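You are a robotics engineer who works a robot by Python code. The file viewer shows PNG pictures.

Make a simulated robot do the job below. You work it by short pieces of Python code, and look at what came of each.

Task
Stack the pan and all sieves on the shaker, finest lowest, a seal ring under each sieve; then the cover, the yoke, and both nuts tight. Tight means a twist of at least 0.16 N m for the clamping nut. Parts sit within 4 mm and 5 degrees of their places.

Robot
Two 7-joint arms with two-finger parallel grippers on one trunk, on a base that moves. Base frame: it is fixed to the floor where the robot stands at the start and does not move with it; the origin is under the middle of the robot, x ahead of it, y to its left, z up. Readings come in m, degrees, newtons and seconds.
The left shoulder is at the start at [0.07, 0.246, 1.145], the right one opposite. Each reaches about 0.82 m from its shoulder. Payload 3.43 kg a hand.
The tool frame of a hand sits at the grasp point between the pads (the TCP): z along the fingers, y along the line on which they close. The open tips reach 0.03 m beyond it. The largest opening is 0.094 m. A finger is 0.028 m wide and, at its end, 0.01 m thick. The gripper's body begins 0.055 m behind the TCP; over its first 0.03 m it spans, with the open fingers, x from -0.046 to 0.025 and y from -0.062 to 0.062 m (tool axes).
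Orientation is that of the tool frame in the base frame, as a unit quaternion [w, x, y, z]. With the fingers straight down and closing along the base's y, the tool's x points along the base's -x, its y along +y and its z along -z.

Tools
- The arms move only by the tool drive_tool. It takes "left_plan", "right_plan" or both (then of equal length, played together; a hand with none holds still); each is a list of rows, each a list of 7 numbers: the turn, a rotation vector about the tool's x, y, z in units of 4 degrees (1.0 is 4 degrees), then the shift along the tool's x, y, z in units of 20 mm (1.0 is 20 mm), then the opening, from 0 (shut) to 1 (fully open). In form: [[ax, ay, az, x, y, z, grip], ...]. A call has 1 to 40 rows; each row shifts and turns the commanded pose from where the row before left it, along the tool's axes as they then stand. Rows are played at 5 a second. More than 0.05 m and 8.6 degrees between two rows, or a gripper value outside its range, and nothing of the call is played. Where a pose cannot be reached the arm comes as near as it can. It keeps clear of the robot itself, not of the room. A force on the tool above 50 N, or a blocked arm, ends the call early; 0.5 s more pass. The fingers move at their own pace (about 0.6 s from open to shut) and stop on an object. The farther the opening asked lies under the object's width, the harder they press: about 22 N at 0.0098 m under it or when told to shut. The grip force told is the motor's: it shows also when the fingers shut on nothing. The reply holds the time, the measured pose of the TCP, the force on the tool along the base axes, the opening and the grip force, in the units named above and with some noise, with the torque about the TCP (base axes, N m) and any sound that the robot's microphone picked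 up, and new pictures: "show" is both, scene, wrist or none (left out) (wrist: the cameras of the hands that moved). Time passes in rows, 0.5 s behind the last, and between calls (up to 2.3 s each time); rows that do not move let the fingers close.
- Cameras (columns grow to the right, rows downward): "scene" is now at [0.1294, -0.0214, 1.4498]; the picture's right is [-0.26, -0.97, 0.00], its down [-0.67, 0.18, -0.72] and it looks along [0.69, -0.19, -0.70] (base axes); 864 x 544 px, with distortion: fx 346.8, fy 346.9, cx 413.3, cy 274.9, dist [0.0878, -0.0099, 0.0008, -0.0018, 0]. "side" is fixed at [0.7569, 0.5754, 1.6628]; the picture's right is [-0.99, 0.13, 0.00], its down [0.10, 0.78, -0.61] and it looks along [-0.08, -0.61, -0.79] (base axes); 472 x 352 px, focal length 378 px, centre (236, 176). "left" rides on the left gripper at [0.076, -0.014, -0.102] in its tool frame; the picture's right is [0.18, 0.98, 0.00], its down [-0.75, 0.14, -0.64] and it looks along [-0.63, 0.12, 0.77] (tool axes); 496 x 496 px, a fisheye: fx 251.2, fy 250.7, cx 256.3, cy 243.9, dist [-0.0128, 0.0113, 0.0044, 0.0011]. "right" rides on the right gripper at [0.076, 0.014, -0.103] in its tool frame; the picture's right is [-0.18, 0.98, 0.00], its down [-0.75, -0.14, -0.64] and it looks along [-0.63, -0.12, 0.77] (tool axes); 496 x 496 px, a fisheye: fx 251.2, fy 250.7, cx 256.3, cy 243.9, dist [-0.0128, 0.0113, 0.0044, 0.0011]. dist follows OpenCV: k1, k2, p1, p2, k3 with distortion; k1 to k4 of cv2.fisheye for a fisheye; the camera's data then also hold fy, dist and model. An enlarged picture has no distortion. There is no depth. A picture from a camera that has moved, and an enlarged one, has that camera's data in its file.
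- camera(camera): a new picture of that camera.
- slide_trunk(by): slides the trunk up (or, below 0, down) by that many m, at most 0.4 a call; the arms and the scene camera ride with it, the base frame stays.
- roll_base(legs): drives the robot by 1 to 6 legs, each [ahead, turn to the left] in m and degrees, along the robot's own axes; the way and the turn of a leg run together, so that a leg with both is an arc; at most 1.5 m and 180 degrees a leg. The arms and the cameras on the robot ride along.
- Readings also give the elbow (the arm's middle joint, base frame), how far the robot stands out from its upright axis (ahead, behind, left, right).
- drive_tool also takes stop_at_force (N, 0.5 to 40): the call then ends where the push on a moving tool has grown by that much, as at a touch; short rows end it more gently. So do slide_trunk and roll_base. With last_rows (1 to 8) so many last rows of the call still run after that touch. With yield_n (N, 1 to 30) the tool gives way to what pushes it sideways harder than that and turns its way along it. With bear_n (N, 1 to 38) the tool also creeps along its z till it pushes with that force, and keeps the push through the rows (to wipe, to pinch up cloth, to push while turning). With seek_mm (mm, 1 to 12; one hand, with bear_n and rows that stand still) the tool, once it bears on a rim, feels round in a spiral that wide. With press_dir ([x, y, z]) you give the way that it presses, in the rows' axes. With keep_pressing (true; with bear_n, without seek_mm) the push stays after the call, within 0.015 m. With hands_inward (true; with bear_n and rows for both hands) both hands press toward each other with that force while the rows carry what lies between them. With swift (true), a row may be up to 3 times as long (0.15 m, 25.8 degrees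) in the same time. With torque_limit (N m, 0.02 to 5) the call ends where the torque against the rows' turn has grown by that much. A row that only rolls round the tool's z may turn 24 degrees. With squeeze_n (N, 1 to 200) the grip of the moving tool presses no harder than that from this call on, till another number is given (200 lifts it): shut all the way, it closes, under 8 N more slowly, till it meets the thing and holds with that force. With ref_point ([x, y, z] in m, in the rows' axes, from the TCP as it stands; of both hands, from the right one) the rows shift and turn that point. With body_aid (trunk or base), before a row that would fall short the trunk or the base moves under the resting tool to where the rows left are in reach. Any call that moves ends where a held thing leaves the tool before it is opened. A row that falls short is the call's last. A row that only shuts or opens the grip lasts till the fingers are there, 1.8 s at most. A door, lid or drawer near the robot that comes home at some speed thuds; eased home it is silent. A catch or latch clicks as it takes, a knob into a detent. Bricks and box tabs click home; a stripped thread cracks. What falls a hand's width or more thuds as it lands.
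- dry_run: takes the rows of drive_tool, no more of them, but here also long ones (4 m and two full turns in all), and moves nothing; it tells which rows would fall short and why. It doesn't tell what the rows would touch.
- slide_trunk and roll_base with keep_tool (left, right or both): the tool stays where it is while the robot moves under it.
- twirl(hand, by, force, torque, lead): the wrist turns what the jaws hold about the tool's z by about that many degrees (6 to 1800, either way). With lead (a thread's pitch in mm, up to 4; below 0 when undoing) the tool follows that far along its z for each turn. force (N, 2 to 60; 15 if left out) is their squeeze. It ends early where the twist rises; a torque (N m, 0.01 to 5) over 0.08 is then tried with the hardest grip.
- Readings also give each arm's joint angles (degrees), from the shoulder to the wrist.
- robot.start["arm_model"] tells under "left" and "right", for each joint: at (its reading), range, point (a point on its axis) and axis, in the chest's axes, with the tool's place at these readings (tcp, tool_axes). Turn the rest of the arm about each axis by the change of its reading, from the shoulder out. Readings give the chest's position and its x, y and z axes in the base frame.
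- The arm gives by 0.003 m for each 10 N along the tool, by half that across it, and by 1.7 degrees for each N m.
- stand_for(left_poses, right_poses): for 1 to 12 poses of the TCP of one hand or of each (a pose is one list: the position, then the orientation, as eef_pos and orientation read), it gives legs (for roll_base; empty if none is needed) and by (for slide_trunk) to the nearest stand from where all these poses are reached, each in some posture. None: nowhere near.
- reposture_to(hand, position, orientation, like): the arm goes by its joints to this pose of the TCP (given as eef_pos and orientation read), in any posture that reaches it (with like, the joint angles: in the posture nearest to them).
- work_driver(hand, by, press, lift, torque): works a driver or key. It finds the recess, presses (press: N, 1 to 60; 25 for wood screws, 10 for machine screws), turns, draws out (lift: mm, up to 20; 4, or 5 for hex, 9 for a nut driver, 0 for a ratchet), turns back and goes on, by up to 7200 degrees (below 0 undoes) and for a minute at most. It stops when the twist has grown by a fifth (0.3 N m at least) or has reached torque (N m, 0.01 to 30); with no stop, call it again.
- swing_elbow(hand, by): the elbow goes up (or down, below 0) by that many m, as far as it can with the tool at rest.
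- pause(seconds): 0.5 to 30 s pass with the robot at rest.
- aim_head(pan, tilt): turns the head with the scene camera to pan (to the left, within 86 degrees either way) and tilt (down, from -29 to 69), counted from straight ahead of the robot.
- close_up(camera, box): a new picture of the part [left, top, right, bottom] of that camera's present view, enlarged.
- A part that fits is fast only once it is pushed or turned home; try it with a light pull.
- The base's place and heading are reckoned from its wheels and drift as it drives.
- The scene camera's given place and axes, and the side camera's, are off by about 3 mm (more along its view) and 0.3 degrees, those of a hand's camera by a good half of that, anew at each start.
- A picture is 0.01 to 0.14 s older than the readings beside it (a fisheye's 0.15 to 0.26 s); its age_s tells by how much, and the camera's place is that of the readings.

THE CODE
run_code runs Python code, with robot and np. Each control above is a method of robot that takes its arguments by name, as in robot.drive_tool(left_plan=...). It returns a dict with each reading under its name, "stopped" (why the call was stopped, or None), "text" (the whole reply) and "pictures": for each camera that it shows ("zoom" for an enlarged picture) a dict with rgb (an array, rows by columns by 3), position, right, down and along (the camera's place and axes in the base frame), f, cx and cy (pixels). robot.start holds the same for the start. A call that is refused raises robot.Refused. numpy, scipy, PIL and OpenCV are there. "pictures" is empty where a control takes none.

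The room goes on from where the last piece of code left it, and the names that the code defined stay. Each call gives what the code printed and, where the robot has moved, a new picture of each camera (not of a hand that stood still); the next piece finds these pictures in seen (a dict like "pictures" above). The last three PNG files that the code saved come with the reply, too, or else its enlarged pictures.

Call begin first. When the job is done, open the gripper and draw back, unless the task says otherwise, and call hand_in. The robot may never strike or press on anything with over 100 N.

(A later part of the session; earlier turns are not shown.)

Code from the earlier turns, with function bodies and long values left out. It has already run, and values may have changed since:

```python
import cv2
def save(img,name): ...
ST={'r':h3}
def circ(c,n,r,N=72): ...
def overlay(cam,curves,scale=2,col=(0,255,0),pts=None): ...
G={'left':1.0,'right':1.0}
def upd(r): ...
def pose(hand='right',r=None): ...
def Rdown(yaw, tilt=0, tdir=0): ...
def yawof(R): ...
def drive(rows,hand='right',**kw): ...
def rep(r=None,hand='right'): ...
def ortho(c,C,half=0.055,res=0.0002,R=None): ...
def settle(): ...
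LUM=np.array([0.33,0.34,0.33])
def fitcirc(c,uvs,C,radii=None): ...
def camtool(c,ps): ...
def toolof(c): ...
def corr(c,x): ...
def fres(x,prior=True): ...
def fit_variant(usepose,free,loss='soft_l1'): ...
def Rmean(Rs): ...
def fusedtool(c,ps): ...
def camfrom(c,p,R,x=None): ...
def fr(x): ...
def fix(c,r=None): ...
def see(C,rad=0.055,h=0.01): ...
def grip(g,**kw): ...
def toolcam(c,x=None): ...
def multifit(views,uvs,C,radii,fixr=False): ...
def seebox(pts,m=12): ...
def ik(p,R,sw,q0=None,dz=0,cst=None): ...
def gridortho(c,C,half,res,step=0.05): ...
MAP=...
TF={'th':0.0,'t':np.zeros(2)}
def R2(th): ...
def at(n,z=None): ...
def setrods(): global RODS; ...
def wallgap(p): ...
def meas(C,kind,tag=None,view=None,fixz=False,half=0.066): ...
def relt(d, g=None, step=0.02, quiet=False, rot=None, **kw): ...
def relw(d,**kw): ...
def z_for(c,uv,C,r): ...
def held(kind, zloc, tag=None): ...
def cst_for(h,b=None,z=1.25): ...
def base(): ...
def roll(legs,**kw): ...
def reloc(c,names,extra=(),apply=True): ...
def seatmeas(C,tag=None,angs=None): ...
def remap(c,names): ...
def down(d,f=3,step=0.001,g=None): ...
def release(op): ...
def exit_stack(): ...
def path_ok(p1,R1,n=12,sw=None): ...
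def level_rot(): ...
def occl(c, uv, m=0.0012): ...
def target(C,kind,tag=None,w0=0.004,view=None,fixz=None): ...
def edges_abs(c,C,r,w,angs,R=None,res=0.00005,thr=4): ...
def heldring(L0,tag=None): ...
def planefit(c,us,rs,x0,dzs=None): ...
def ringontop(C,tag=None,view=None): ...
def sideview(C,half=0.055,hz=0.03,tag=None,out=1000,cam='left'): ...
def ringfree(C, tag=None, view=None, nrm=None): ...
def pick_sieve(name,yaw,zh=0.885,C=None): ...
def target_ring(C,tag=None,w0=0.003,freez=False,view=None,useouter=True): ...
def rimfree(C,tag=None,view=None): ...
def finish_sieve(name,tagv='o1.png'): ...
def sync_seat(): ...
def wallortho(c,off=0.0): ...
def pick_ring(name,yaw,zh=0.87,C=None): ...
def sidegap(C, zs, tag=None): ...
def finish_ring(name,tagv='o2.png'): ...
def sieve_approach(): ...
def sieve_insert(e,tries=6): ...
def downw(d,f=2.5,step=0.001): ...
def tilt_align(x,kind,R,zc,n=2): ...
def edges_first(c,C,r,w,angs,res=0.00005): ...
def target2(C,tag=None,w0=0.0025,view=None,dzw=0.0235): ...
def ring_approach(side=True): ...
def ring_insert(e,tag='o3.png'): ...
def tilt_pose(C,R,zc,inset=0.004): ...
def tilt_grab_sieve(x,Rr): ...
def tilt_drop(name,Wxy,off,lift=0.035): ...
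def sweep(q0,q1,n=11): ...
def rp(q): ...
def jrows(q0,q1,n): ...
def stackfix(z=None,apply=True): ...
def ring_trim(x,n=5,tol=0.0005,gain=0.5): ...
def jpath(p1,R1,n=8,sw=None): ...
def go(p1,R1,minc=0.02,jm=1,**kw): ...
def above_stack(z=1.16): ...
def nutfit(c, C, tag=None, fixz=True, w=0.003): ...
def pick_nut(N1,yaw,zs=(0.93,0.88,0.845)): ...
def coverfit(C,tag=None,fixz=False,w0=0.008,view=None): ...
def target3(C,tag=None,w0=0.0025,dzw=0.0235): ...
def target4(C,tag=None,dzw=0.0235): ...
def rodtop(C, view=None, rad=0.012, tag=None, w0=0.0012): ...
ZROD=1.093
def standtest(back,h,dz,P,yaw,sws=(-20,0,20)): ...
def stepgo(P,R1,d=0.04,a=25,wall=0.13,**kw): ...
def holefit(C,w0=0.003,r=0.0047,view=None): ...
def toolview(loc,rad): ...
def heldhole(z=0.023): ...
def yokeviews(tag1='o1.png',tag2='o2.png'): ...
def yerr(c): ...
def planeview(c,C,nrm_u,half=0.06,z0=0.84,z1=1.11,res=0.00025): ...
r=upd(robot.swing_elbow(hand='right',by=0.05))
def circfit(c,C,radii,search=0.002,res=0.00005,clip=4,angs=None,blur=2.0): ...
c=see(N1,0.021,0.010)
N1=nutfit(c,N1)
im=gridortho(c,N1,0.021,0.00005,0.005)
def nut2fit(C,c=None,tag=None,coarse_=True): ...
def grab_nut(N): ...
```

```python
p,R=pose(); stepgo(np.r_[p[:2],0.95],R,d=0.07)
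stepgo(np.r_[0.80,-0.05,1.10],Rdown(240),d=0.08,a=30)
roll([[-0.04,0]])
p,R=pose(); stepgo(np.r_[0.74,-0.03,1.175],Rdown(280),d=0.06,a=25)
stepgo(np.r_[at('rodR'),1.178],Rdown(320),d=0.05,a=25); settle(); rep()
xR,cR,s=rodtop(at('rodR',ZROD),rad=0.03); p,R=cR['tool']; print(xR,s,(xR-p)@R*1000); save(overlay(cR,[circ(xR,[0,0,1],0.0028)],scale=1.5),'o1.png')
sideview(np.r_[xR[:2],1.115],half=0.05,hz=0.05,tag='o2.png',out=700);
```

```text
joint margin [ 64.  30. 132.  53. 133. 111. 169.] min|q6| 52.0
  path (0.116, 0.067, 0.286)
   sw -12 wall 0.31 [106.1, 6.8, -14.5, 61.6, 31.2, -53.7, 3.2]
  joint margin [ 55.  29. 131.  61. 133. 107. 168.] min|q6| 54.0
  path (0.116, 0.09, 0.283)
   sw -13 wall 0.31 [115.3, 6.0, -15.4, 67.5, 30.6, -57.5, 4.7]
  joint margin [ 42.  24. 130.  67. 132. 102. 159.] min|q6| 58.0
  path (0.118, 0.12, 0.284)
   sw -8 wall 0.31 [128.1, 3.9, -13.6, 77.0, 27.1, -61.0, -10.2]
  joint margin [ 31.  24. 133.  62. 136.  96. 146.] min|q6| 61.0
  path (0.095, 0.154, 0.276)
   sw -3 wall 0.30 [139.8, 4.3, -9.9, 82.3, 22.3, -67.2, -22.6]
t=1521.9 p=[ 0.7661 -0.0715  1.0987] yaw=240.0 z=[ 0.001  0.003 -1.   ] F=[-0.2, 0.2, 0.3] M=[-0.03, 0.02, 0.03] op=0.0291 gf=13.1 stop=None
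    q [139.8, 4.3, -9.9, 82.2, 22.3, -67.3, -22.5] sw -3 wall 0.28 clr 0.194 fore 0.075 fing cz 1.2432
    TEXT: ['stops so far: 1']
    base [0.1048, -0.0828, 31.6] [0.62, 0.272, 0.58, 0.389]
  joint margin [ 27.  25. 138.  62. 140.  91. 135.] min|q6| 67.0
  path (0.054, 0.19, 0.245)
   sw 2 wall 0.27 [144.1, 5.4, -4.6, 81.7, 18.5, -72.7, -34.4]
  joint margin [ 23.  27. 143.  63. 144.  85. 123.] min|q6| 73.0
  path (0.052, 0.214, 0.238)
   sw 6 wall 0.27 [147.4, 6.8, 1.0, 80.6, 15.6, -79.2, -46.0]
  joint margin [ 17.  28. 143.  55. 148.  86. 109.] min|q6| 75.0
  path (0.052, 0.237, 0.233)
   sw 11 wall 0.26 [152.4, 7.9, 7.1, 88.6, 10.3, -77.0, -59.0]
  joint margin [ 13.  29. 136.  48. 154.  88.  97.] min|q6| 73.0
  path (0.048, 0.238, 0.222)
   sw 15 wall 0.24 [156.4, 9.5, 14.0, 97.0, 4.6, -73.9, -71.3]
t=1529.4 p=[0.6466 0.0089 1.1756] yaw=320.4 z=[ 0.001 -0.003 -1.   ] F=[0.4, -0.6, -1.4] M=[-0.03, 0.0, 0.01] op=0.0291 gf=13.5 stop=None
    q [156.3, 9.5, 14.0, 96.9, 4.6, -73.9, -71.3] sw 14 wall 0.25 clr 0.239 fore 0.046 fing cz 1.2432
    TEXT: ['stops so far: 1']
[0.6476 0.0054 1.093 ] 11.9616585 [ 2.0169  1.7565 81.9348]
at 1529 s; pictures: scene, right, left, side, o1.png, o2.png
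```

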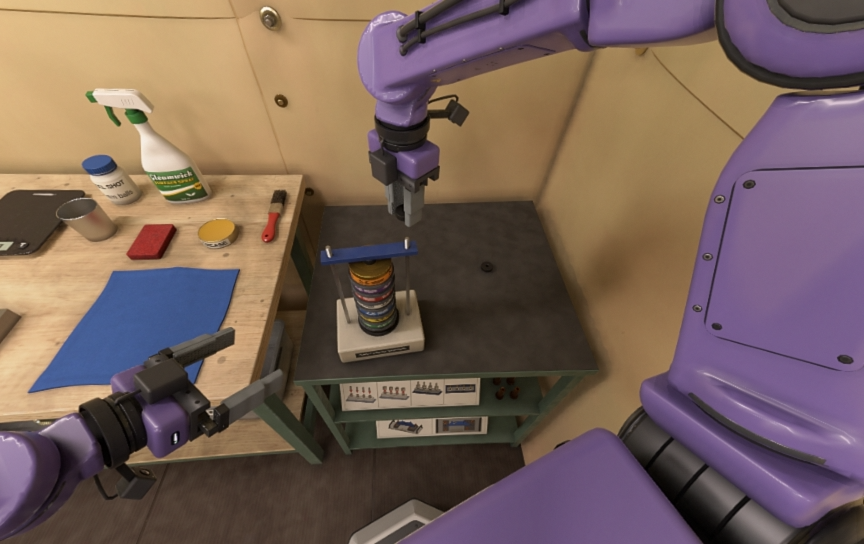

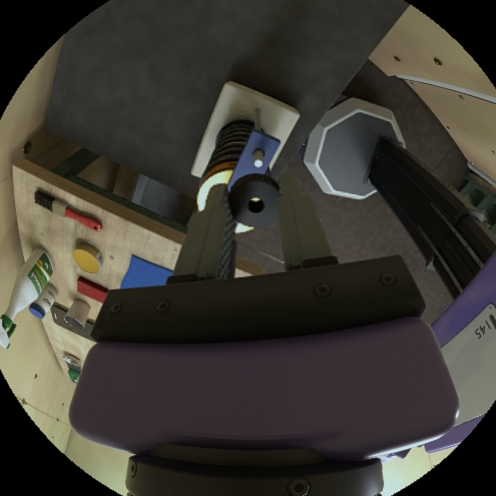

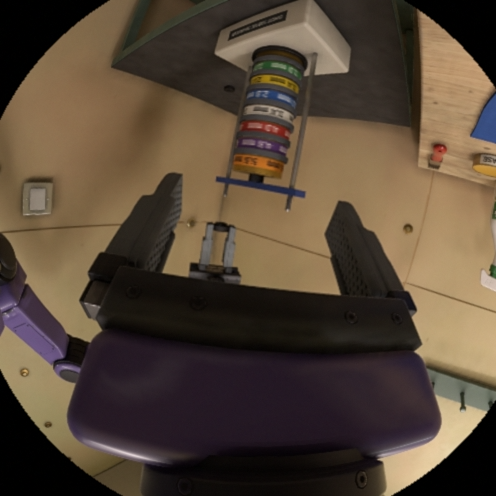

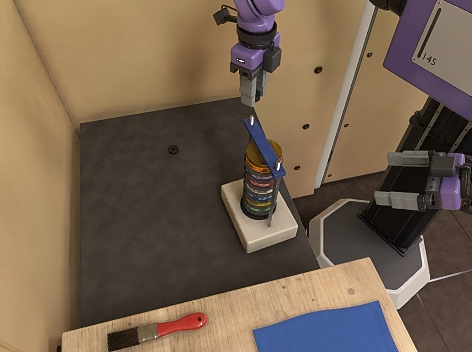

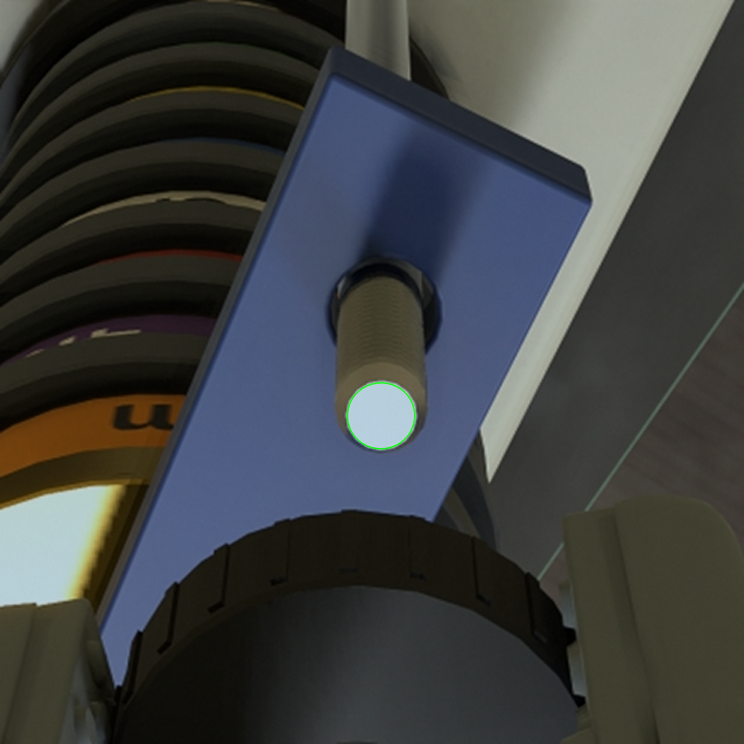

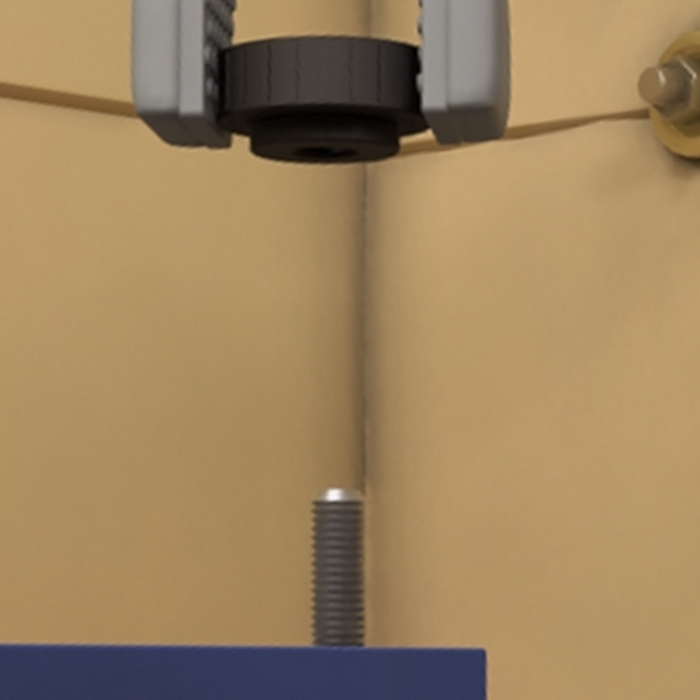

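```python
def rollz(deg,step=12,dz=0.0,g=None,**kw):
    n=int(np.ceil(abs(deg)/step)); g=G['right'] if g is None else g
    return drive([[0,0,deg/n/4,0,0,dz/n/0.02,g]]*n,**kw)
p,R=pose(); N=p+R@np.array([0,0,0.025])
v1=sideview(N,half=0.035,hz=0.022,out=700)
lc=seen['left']['position'] if 'left' in seen else None
azl=np.degrees(np.arctan2(*(N-v1['position'])[[1,0]]))%360; print(azl)
r=rollz(yawof(R)%360-(azl-90)); settle(); rep()
v2=sideview(N,half=0.035,hz=0.022,out=700)
save(np.vstack([v1['rgb'],v2['rgb']]),'o1.png')
```

```text
326.817943356105
t=1532.0 p=[0.6495 0.0073 1.1765] yaw=236.6 z=[ 0.  0. -1.] F=[-0.6, 0.2, -0.7] M=[-0.03, 0.01, -0.01] op=0.0291 gf=13.3 stop=None
    q [158.4, -9.8, -1.3, 96.6, 31.3, -73.2, -7.5] sw -10 wall 0.33 clr 0.24 fore 0.047 fing cz 1.2429
    TEXT: ['stops so far: 1']
at 1532 s; pictures: scene, right, side, o1.png
```

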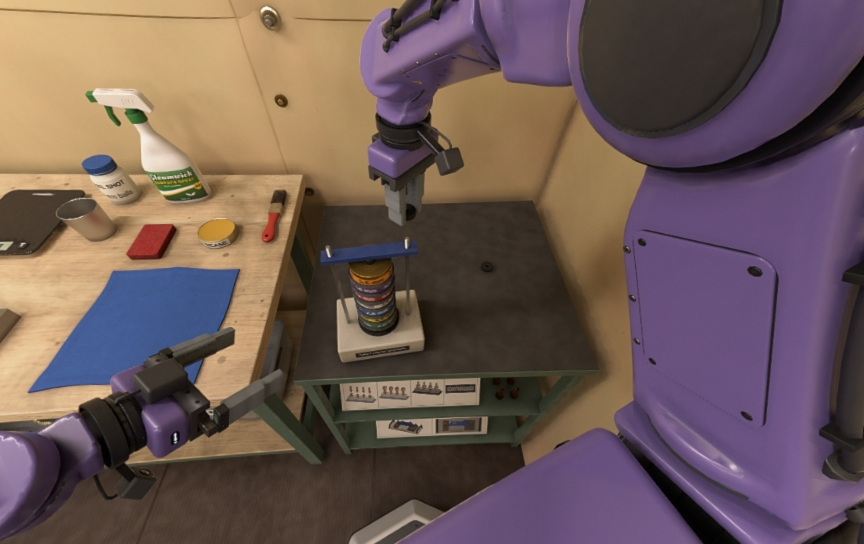

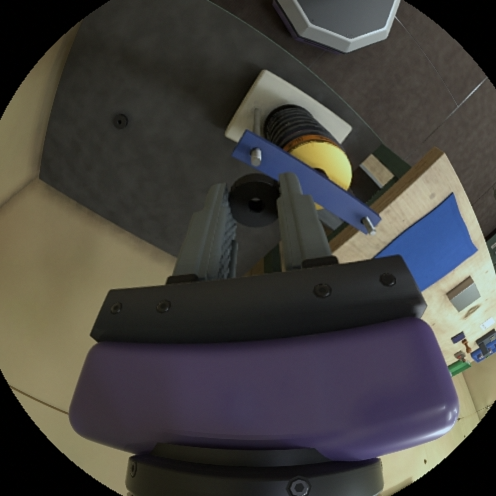

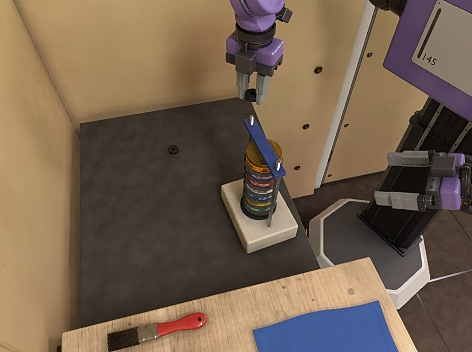

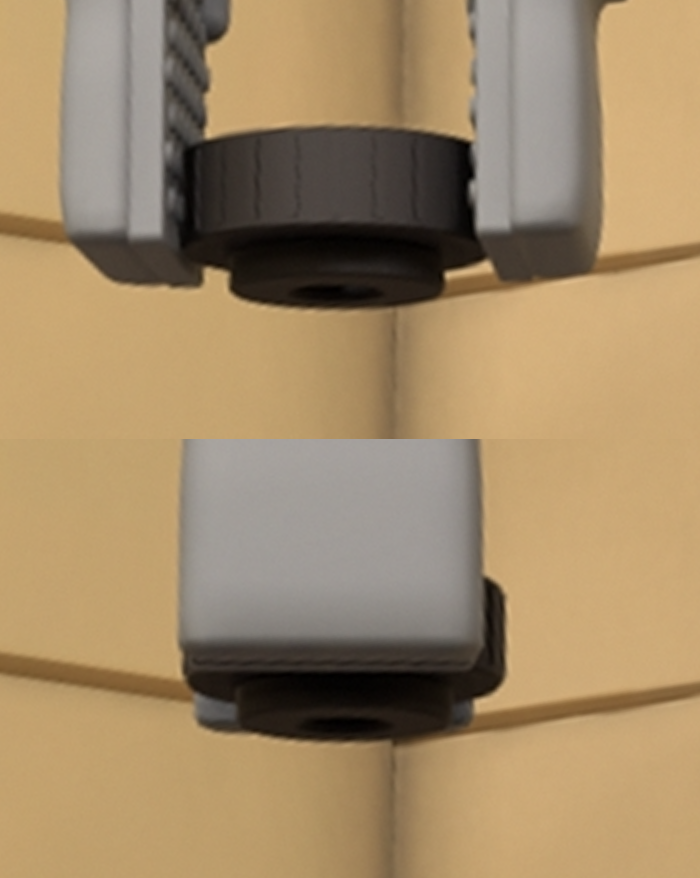

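```python
HN=np.array([0.00125,-0.0001,0.0325])   # centre of the nut's underside, tool axes
ZYK=ZROD-0.0225
r=rollz(-(325-yawof(pose()[1])%360)); settle(); rep()
def yref(name):
    x,c,s=rodtop(at(name,ZROD),rad=0.03); p,R=c['tool']; K=np.r_[x[:2]+R[:2,0]*0.019,ZYK]
    T=ortho(c,K,0.009,0.0001).astype(np.float32); return dict(x=x,K=K,T=T,c=c)
def ytrack(ref,tag=None):
    c=see(np.r_[ref['x'][:2],ZYK],0.03,0.0); I=ortho(c,ref['K'],0.015,0.0001).astype(np.float32)
    f=lambda a:cv2.GaussianBlur((a[...,2]-a[...,0]).astype(np.float32),(0,0),1.5)
    m=cv2.matchTemplate(f(I),f(ref['T']),cv2.TM_CCOEFF_NORMED); i,j=np.unravel_index(m.argmax(),m.shape); d=np.array([-(i-60),-(j-60),0])*0.0001
    x=ref['x']+d; p,R=c['tool']; e=R.T@(x-p)-HN; print('  rod',x,'err',(e*1000).round(2),'match %.2f'%m.max())
    if tag: save(np.hstack([cv2.resize(ref['T'].astype(np.uint8),(450,450)),cv2.resize(I[i:i+180,j:j+180].astype(np.uint8),(450,450))]),tag)
    return x,e,m.max()
ref=yref('rodR'); p,R=ref['c']['tool']; e=R.T@(ref['x']-p)-HN; print(ref['x'],e*1000); assert np.hypot(*e[:2])<0.006
r=relt([e[0],e[1],e[2]-0.020],step=0.008,stop_at_force=3,quiet=True); assert not r['stopped']; settle()
x,e,q=ytrack(ref); assert q>0.8
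r=relt([e[0]*0.8,e[1]*0.8,e[2]-0.008],step=0.004,quiet=True); settle()
x,e,q=ytrack(ref); assert q>0.8
r=relt([e[0]*0.7,e[1]*0.7,e[2]-0.004],step=0.002,quiet=True); settle()
for k in range(5):
    x,e,q=ytrack(ref,'o1.png'); assert q>0.8
    if np.hypot(*e[:2])<0.0004 or k==4: break
    relt([e[0]*0.55,e[1]*0.55,0],quiet=True); settle()
def nutside(x,z=ZROD,tag='o2.png',half=0.032,hz=0.026):
    a=sideview(np.r_[x[:2],z],half=half,hz=hz,out=640); b=sideview(np.r_[x[:2],z],half=half,hz=hz,out=640,cam='side')
    save(np.hstack([a['rgb'],b['rgb']]),tag); return a,b
nutside(x);
```

```text
t=1534.8 p=[0.6491 0.0059 1.1745] yaw=324.7 z=[-0.001 -0.002 -1.   ] F=[0.2, -0.6, 0.3] M=[0.0, 0.01, -0.02] op=0.0291 gf=13.1 stop=None
    q [156.0, 9.8, 14.1, 96.6, 4.3, -74.2, -75.4] sw 15 wall 0.24 clr 0.238 fore 0.044 fing cz 1.2432
    TEXT: ['stops so far: 1']
[0.6477 0.0045 1.093 ] [-1.4375  2.1469 49.4832]
  rod [0.6468 0.0052 1.093 ] err [ 1.27 -1.31 20.74] match 0.95
  rod [0.6477 0.0044 1.093 ] err [-0.51  1.43  9.28] match 0.92
  rod [0.6475 0.0042 1.093 ] err [-0.54 -0.02  3.38] match 0.88
  rod [0.6474 0.0042 1.093 ] err [-0.56  0.05  3.43] match 0.88
  rod [0.6478 0.0038 1.093 ] err [0.87 0.24 2.6 ] match 0.88
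  rod [0.6479 0.0037 1.093 ] err [ 0.43 -0.22  2.25] match 0.88
  rod [0.6479 0.0037 1.093 ] err [ 0.43 -0.22  2.25] match 0.88
at 1545 s; pictures: scene, right, side, o1.png, o2.png
```

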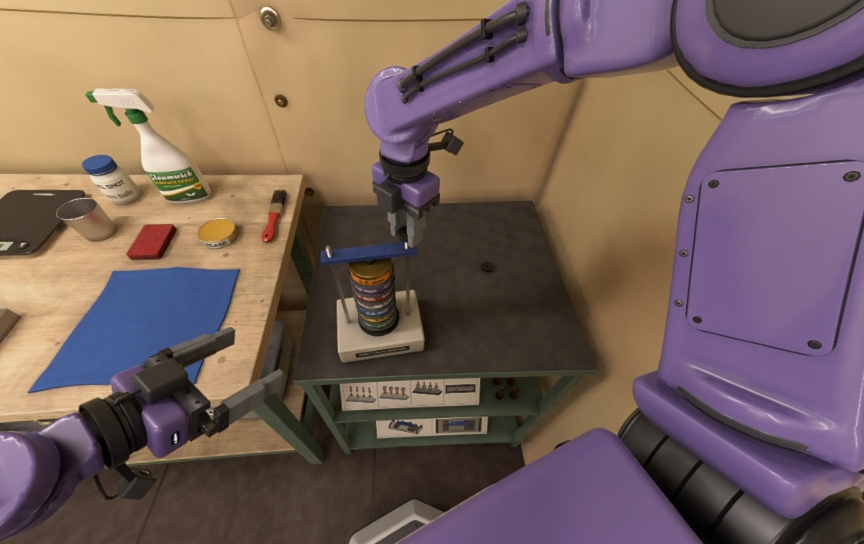

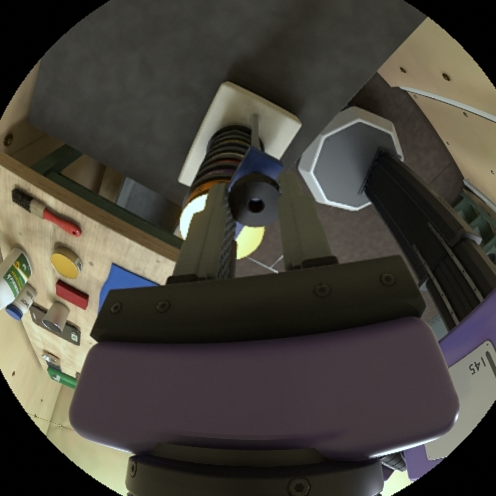

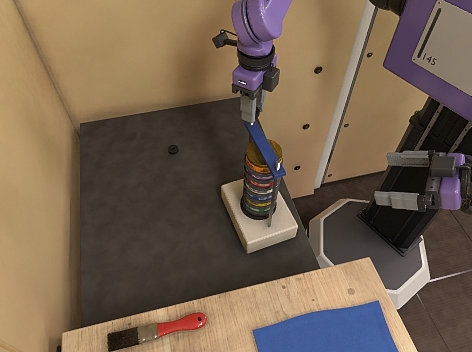

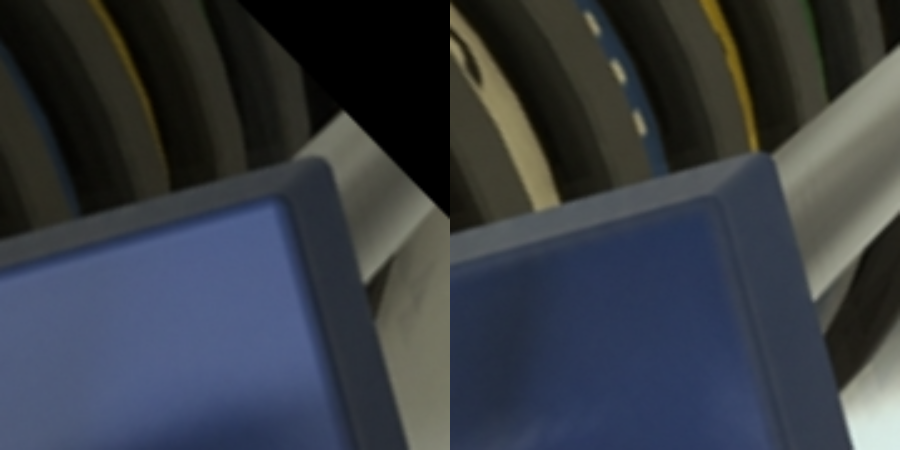

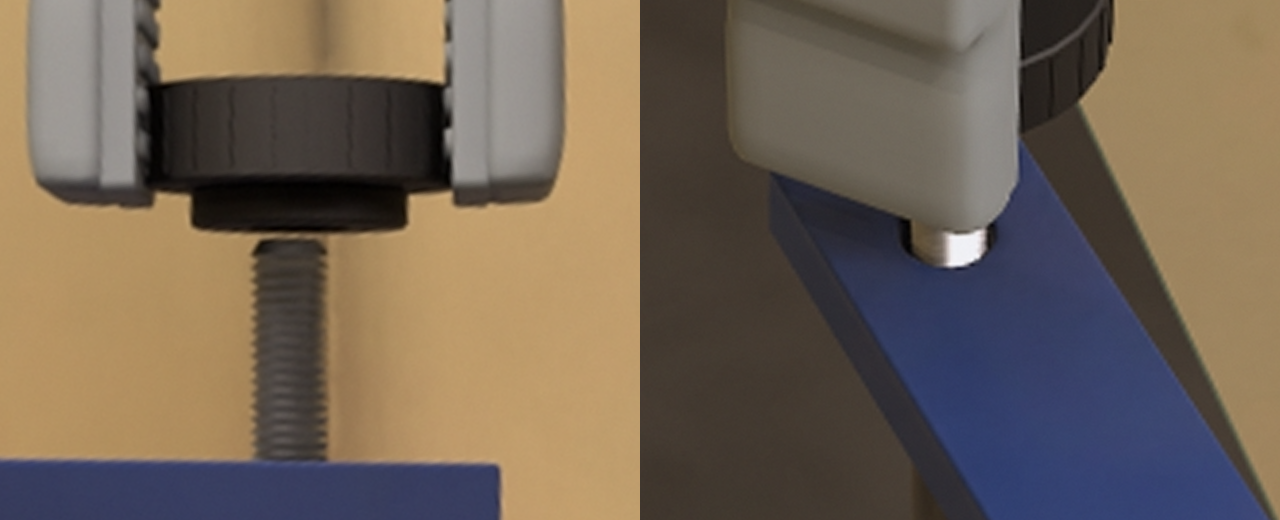

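```python
def sideoff(x,tag='o2.png',zc=None):
    # collar centre minus rod centre, along the left picture's right (mm)
    v=sideview(np.r_[x[:2],ZROD],half=0.032,hz=0.026,out=640); g=v['rgb'].astype(float)@LUM
    def span(row):
        d=np.where(g[row-1:row+2].mean(0)<105)[0]; d=d[(d>150)&(d<470)]; return (d.min()+d.max())/2,d.max()-d.min()
    rows=[(r_,)+span(r_) for r_ in range(150,420,3) if (g[r_,150:470]<105).any()]
    col=[a for r_,a,w in rows if 200<w<228]; rod=[a for r_,a,w in rows if 66<w<90]
    o=(np.median(col)-np.median(rod))*0.1; zb=max(r_ for r_,a,w in rows if 200<w<228)
    print('  side offset mm %.2f'%o,len(col),len(rod),'collar bottom row',zb)
    if tag: save(v,tag)
    return o*1e-3,v
for k in range(4):
    o,v=sideoff(x)
    if abs(o)<0.0004 or k==3: break
    relw(-v['right']*o*0.65,quiet=True); settle()
x,e,q=ytrack(ref,'o1.png')
```

```text
side offset mm 0.85 7 59 collar bottom row 228
  side offset mm 0.05 7 60 collar bottom row 231
  rod [0.6478 0.0029 1.093 ] err [-0.48  0.44  2.53] match 0.88
at 1546 s; pictures: scene, side, o2.png, o1.png
```

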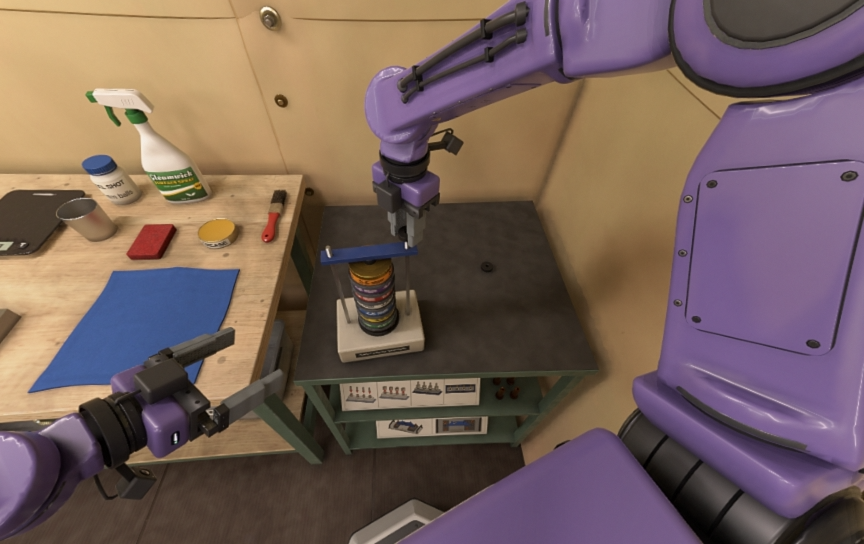

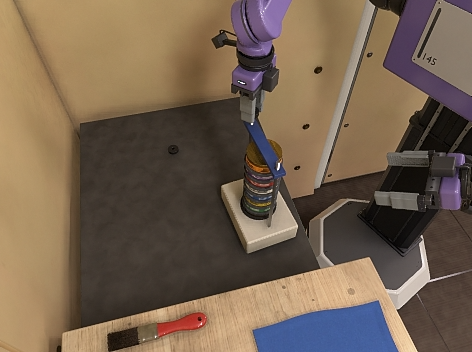

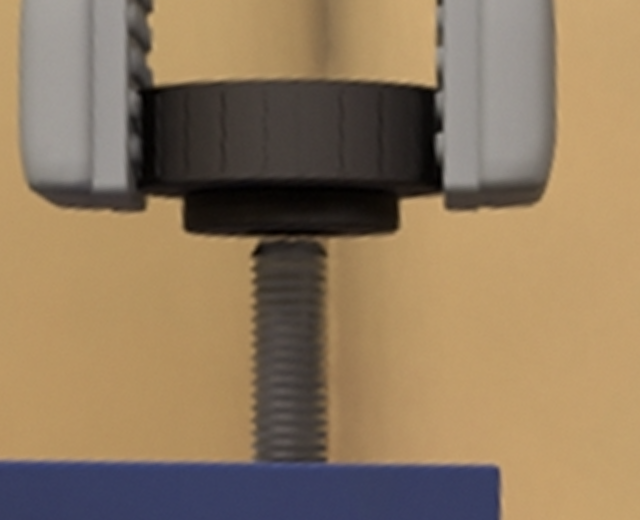

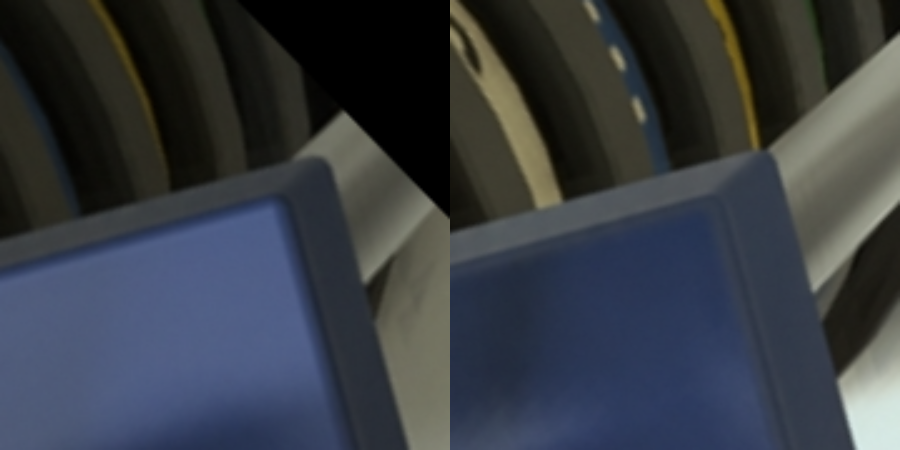

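```python
p0=pose()[0]
r=down(0.012,f=3,step=0.0005); r=upd(robot.pause(seconds=1.5)); rep(); print((pose()[0]-p0)*1000)
o,v=sideoff(x)
rows=[[0,0,3,0,0,0,0.0]]*20
print(robot.dry_run(right_plan=rows)['text'])
```

```text
t=1551.4 p=[0.6466 0.0065 1.116 ] yaw=324.7 z=[-0.001 -0.004 -1.   ] F=[-1.9, -0.4, 1.5] M=[0.0, 0.07, 0.0] op=0.0291 gf=13.6 stop=None
    q [150.8, 9.4, 13.3, 100.1, -0.8, -63.7, -77.7] sw 15 wall 0.25 clr 0.186 fore -0.004 fing cz 1.2429
    TEXT: ['stops so far: 1']
t=1552.9 p=[0.6466 0.0065 1.1158] yaw=324.7 z=[-0.003 -0.003 -1.   ] F=[-2.0, -0.9, -0.1] M=[-0.03, 0.08, 0.01] op=0.0291 gf=12.9 stop=None
    q [150.8, 9.4, 13.3, 100.1, -0.8, -63.7, -77.7] sw 15 wall 0.25 clr 0.186 fore -0.004 fing cz 1.2429
    TEXT: ['stops so far: 1']
[ -0.9   2.3 -11.4]
  side offset mm -0.65 8 22 collar bottom row 348
every row is in reach
at 1553 s; pictures: scene, right, side, o2.png
```

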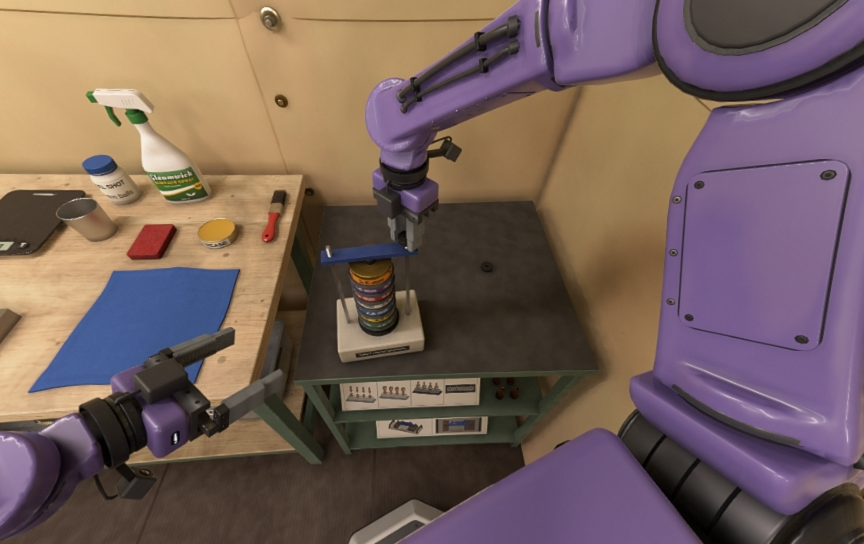

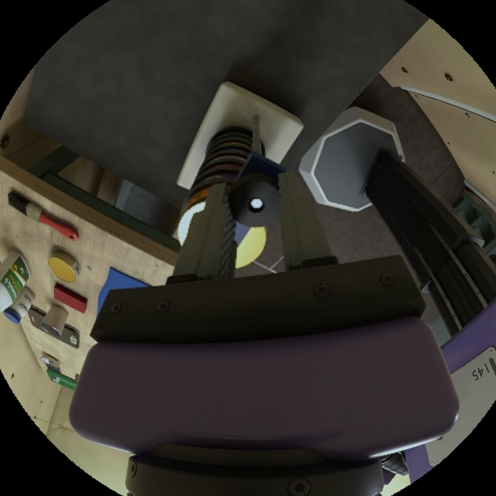

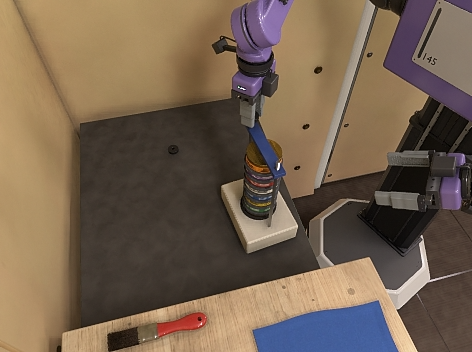

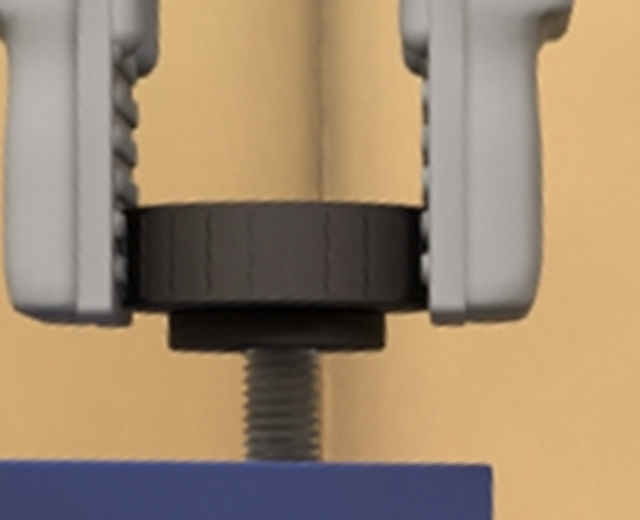

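```python
p0=pose()[0]
r=down(0.0105,f=3,step=0.0005); r=upd(robot.pause(seconds=1.5)); rep(); print((pose()[0]-p0)*1000)
v=sideview(np.r_[x[:2],ZROD-0.005],half=0.032,hz=0.026,out=800,tag='o2.png')
p,R=pose(); c=see(p+R@np.array([0.00125,0,0.019]),0.018,0.0); save(np.clip(c['rgb'].astype(float)*1.6,0,255).astype(np.uint8),'o1.png')
```

```text
t=1555.6 p=[0.6467 0.0043 1.1105] yaw=324.6 z=[-0.001 -0.002 -1.   ] F=[-0.4, -0.6, -1.0] M=[-0.01, 0.07, -0.03] op=0.0291 gf=13.1 stop=stopped in row 11 (right hand): the force on the tool changed by as much as was asked; the commanded pose now lies on the row's line, as far along as the tool got
    q [150.6, 9.3, 13.2, 100.5, -1.2, -62.9, -77.7] sw 14 wall 0.26 clr 0.183 fore -0.004 fing cz 1.2429
    TEXT: ['stops so far: 1', "stopped in row 11 (right hand): the force on the tool changed by as much as was asked; the commanded pose now lies on the row's line, as far along as the tool got"]
t=1557.1 p=[0.6467 0.0043 1.1105] yaw=324.6 z=[-0.001 -0.002 -1.   ] F=[-1.8, -0.5, -1.1] M=[-0.03, 0.01, -0.03] op=0.0291 gf=13.3 stop=None
    q [150.6, 9.3, 13.2, 100.5, -1.2, -62.9, -77.7] sw 14 wall 0.26 clr 0.183 fore -0.004 fing cz 1.2429
    TEXT: ['stops so far: 1']
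[ 0.1 -2.2 -5.3]
at 1557 s; pictures: scene, right, side, o2.png, o1.png
```

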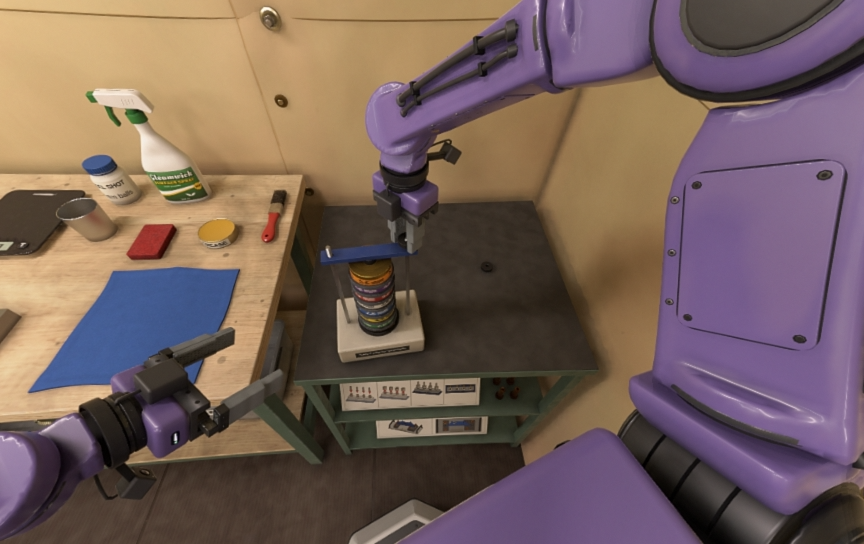

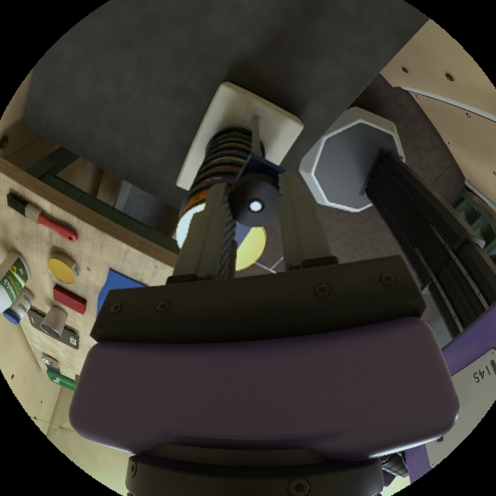

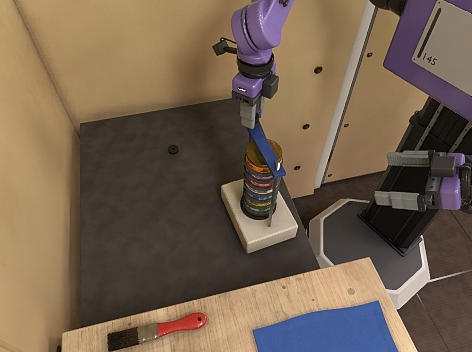

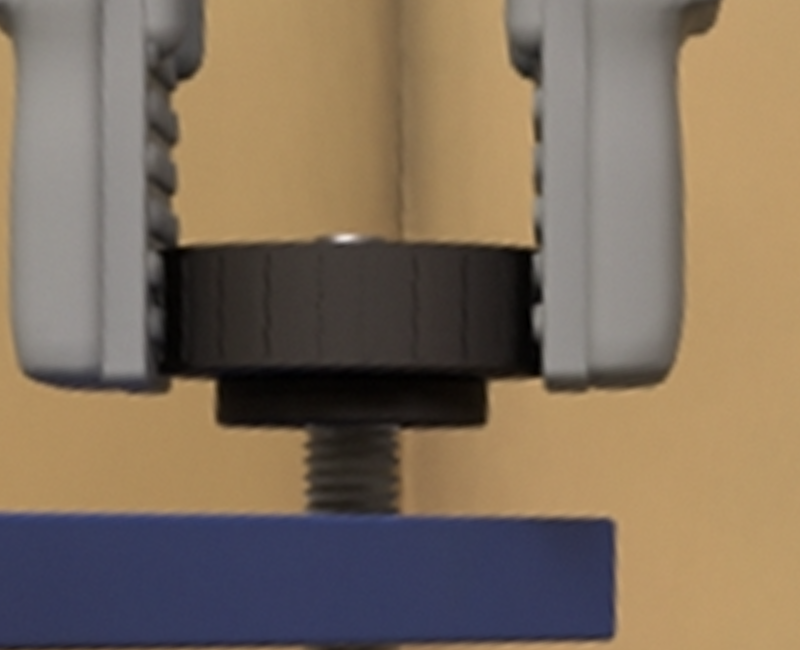

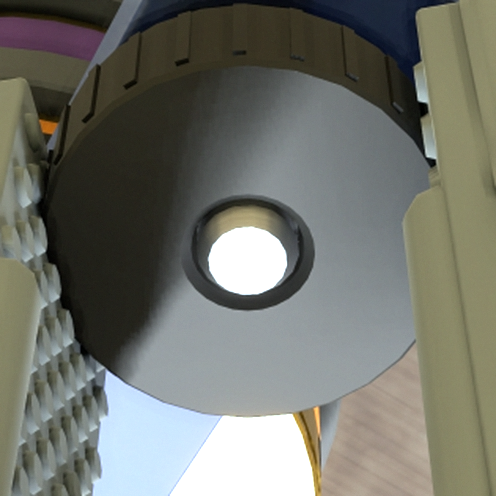

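```python
p0=pose()[0]
r=down(0.005,f=4,step=0.0005); r=upd(robot.pause(seconds=1.5)); rep(); print((pose()[0]-p0)*1000)
v=sideview(np.r_[x[:2],ZROD-0.005],half=0.032,hz=0.026,out=800,tag='o2.png')
```

```text
t=1558.8 p=[0.6467 0.0043 1.1105] yaw=324.6 z=[ 0.002 -0.001 -1.   ] F=[0.1, -0.7, 0.3] M=[0.02, -0.02, 0.01] op=0.0291 gf=13.6 stop=stopped in row 6 (right hand): the force on the tool changed by as much as was asked; the commanded pose now lies on the row's line, as far along as the tool got
    q [150.7, 9.4, 13.2, 100.7, -1.3, -62.7, -77.7] sw 14 wall 0.26 clr 0.183 fore -0.004 fing cz 1.2432
    TEXT: ['stops so far: 1', "stopped in row 6 (right hand): the force on the tool changed by as much as was asked; the commanded pose now lies on the row's line, as far along as the tool got"]
t=1560.3 p=[0.6467 0.0043 1.1105] yaw=325.1 z=[-0.001 -0.004 -1.   ] F=[-2.2, -1.4, -0.2] M=[0.01, 0.05, -0.05] op=0.0291 gf=13.4 stop=None
    q [150.5, 9.5, 13.3, 100.5, -1.4, -62.9, -78.1] sw 15 wall 0.26 clr 0.183 fore -0.004 fing cz 1.2431
    TEXT: ['stops so far: 1']
[0. 0. 0.]
at 1560 s; pictures: scene, side, o2.png
```

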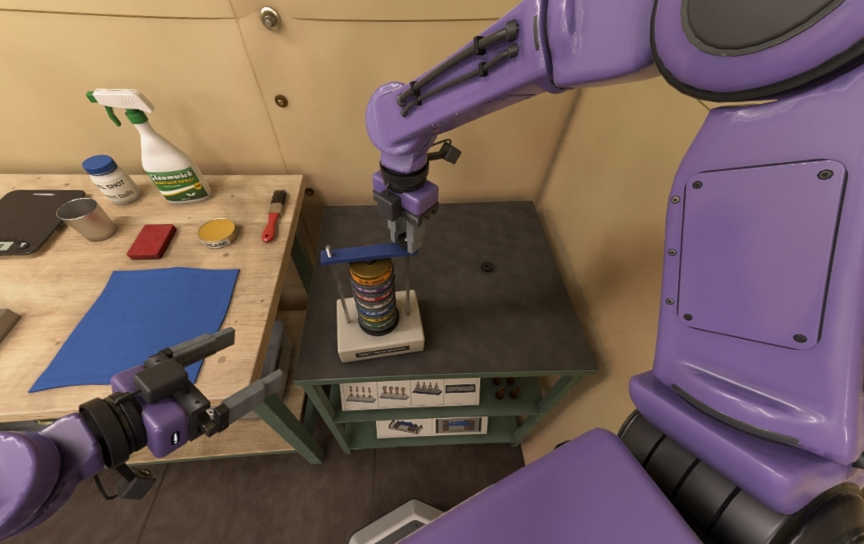

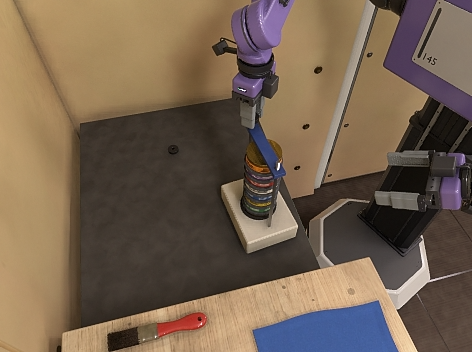

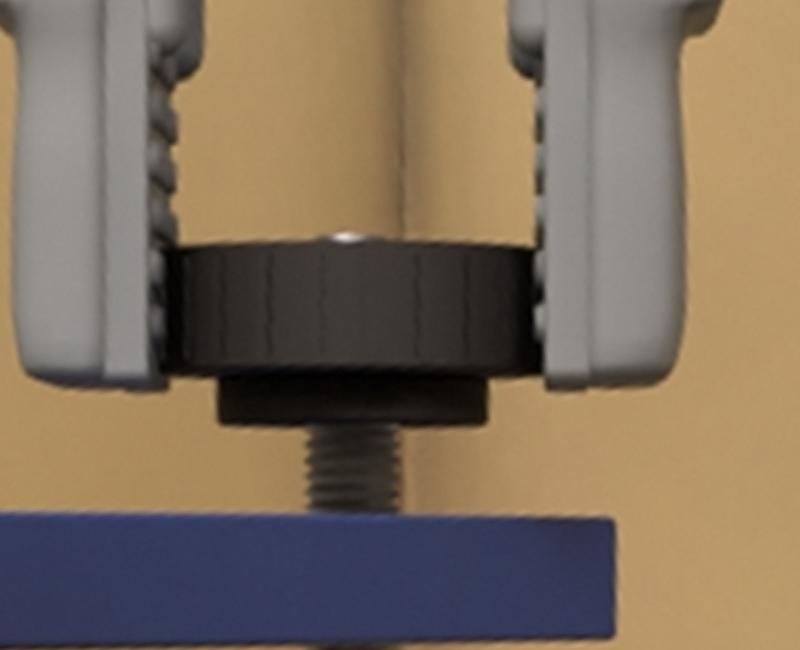

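```python
release(0.040)
def centre_rod(name,n=5,tol=0.0004):
    for k in range(n):
        xx,c,s=rodtop(at(name,ZROD),rad=0.016); p,R=c['tool']; e=R.T@(xx-p); print('  rod in tool',(e*1000).round(2),round(float(s),1)); assert s>7 and np.hypot(*e[:2])<0.004
        if np.hypot(*e[:2])<tol or k==n-1: break
        relt([e[0]*0.6,e[1]*0.6,0],quiet=True); settle()
    return xx,e,c
MAP['rodR']=tuple(R2(-TF['th'])@(np.array([0.6476,0.0043])-TF['t'])); setrods()
xx,e,c=centre_rod('rodR'); save(c['ov'],'o1.png')
va=sideview(np.r_[x[:2],ZROD-0.005],half=0.032,hz=0.026,out=640)
r=upd(robot.twirl(hand='right',by=360,force=15,torque=0.08,lead=1.25)); rep(r)
vb=sideview(np.r_[x[:2],ZROD-0.005],half=0.032,hz=0.026,out=640); save(np.hstack([va['rgb'],vb['rgb']]),'o2.png')
```

```text
t=1561.5 p=[0.6473 0.0039 1.1124] yaw=325.1 z=[-0.001 -0.004 -1.   ] F=[0.3, 0.0, -0.9] M=[0.02, -0.01, 0.01] op=0.0402 gf=0.1 stop=None
    q [150.5, 9.6, 13.3, 100.5, -1.5, -62.9, -78.2] sw 15 wall 0.26 clr 0.182 fore -0.004 fing cz 1.2426
    TEXT: ['stops so far: 1']
  rod in tool [ 0.52  0.55 19.21] 12.0
  rod in tool [ 0.24 -0.1  18.69] 12.0
t=1588.8 p=[0.6477 0.0049 1.1093] yaw=325.0 z=[-0.01   0.001 -1.   ] F=[-0.9, -0.1, -0.2] M=[-0.05, -0.03, -0.02] op=0.0451 gf=0.1 stop=None
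    q [149.2, 13.7, 16.2, 100.4, -6.4, -64.4, -74.1] sw 20 wall 0.24 clr 0.179 fore -0.004 fing cz 1.2426
    TEXT: ['stops so far: 1', 'fingers rolled: 360.0', 'strokes: 4']
at 1589 s; pictures: scene, right, side, o1.png, o2.png
```

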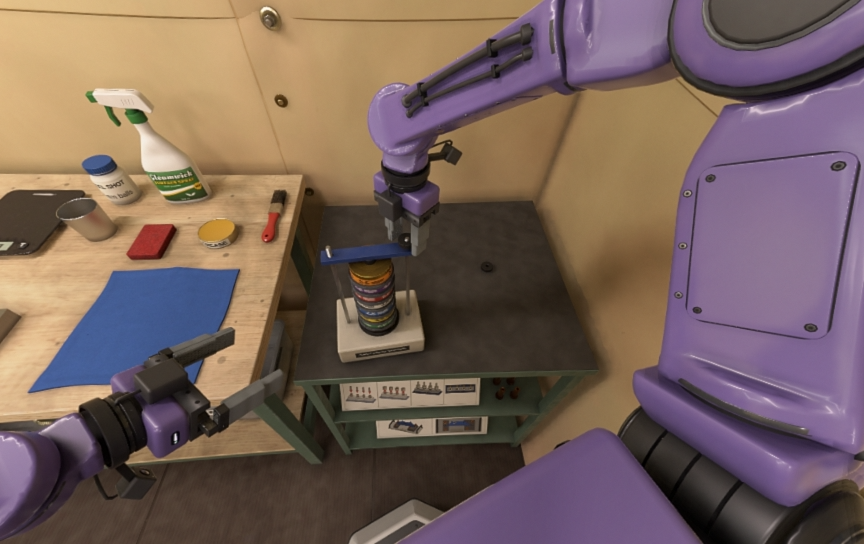

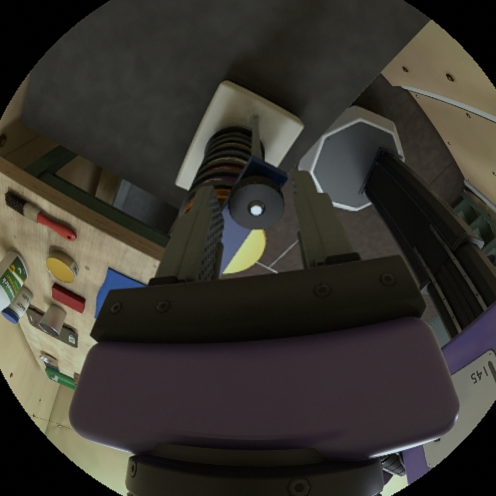

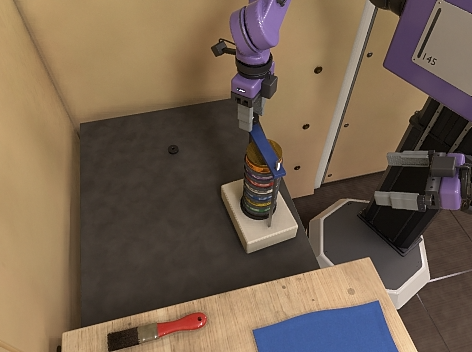

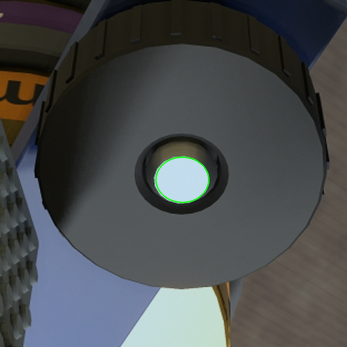

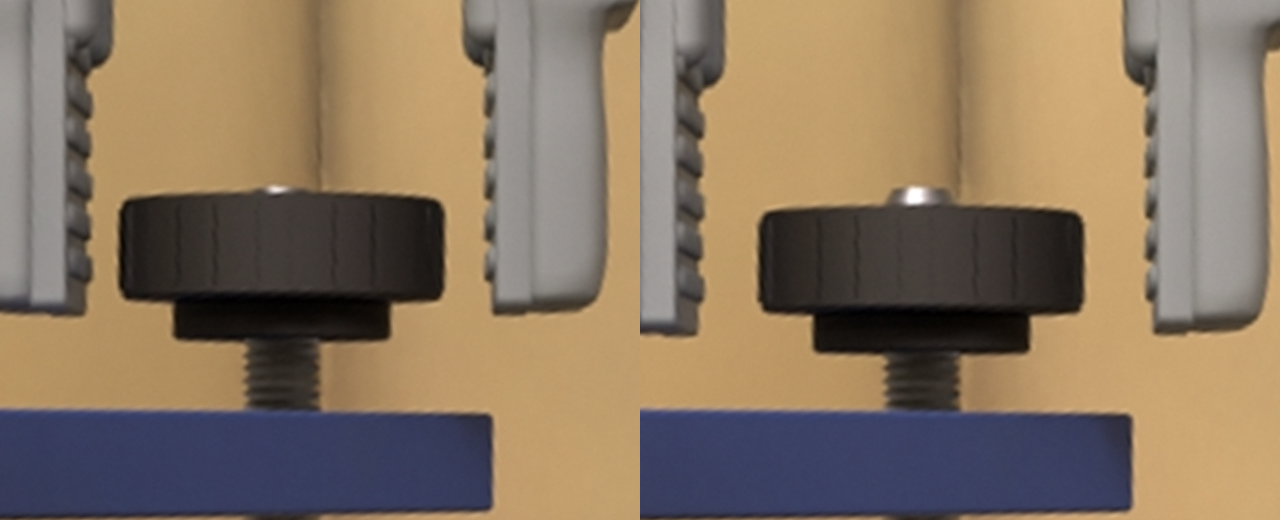

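```python
relt([0,0,-0.001],quiet=True); settle()
xx,e,c=centre_rod('rodR')
r=upd(robot.twirl(hand='right',by=720,force=15,torque=0.08,lead=1.25)); rep(r)
va=sideview(np.r_[x[:2],ZROD-0.01],half=0.032,hz=0.026,out=640)
assert 'fingers rolled: 720' in r['text']
xx,e,c=centre_rod('rodR')
r=upd(robot.twirl(hand='right',by=720,force=15,torque=0.08,lead=1.25)); rep(r)
vb=sideview(np.r_[x[:2],ZROD-0.01],half=0.032,hz=0.026,out=640); save(np.hstack([va['rgb'],vb['rgb']]),'o2.png')
```

```text
rod in tool [ 0.13  0.05 18.15] 12.0
t=1641.0 p=[0.6468 0.0046 1.1075] yaw=324.5 z=[-0.016 -0.005 -1.   ] F=[0.2, -1.0, 0.5] M=[0.03, -0.04, 0.04] op=0.0454 gf=0.1 stop=None
    q [145.5, 22.0, 23.6, 100.0, -16.7, -69.5, -64.0] sw 31 wall 0.21 clr 0.175 fore -0.004 fing cz 1.2425
    TEXT: ['stops so far: 1', 'fingers rolled: 720.0', 'strokes: 6']
  rod in tool [ 1.1   0.43 14.44] 12.0
  rod in tool [ 0.46 -0.18 14.07] 12.0
  rod in tool [ 0.53 -0.17 14.02] 11.9
  rod in tool [ 0.47 -0.25 14.02] 11.9
  rod in tool [-0.58 -0.18 14.36] 12.0
t=1674.0 p=[0.6477 0.0051 1.1054] yaw=224.7 z=[-0.024  0.005 -1.   ] F=[-0.2, 0.6, 0.6] M=[-0.03, -0.02, 0.0] op=0.0457 gf=0.0 stop=the twist at the wrist rose to the torque asked for
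    q [147.7, 16.8, 18.4, 100.1, -9.5, -65.6, 28.9] sw 24 wall 0.23 clr 0.175 fore -0.004 fing cz 1.2426
    TEXT: ['stops so far: 1', 'fingers rolled: 283.0', 'strokes: 4', 'stopped: the twist at the wrist rose to the torque asked for']
at 1674 s; pictures: scene, right, side, o2.png
```

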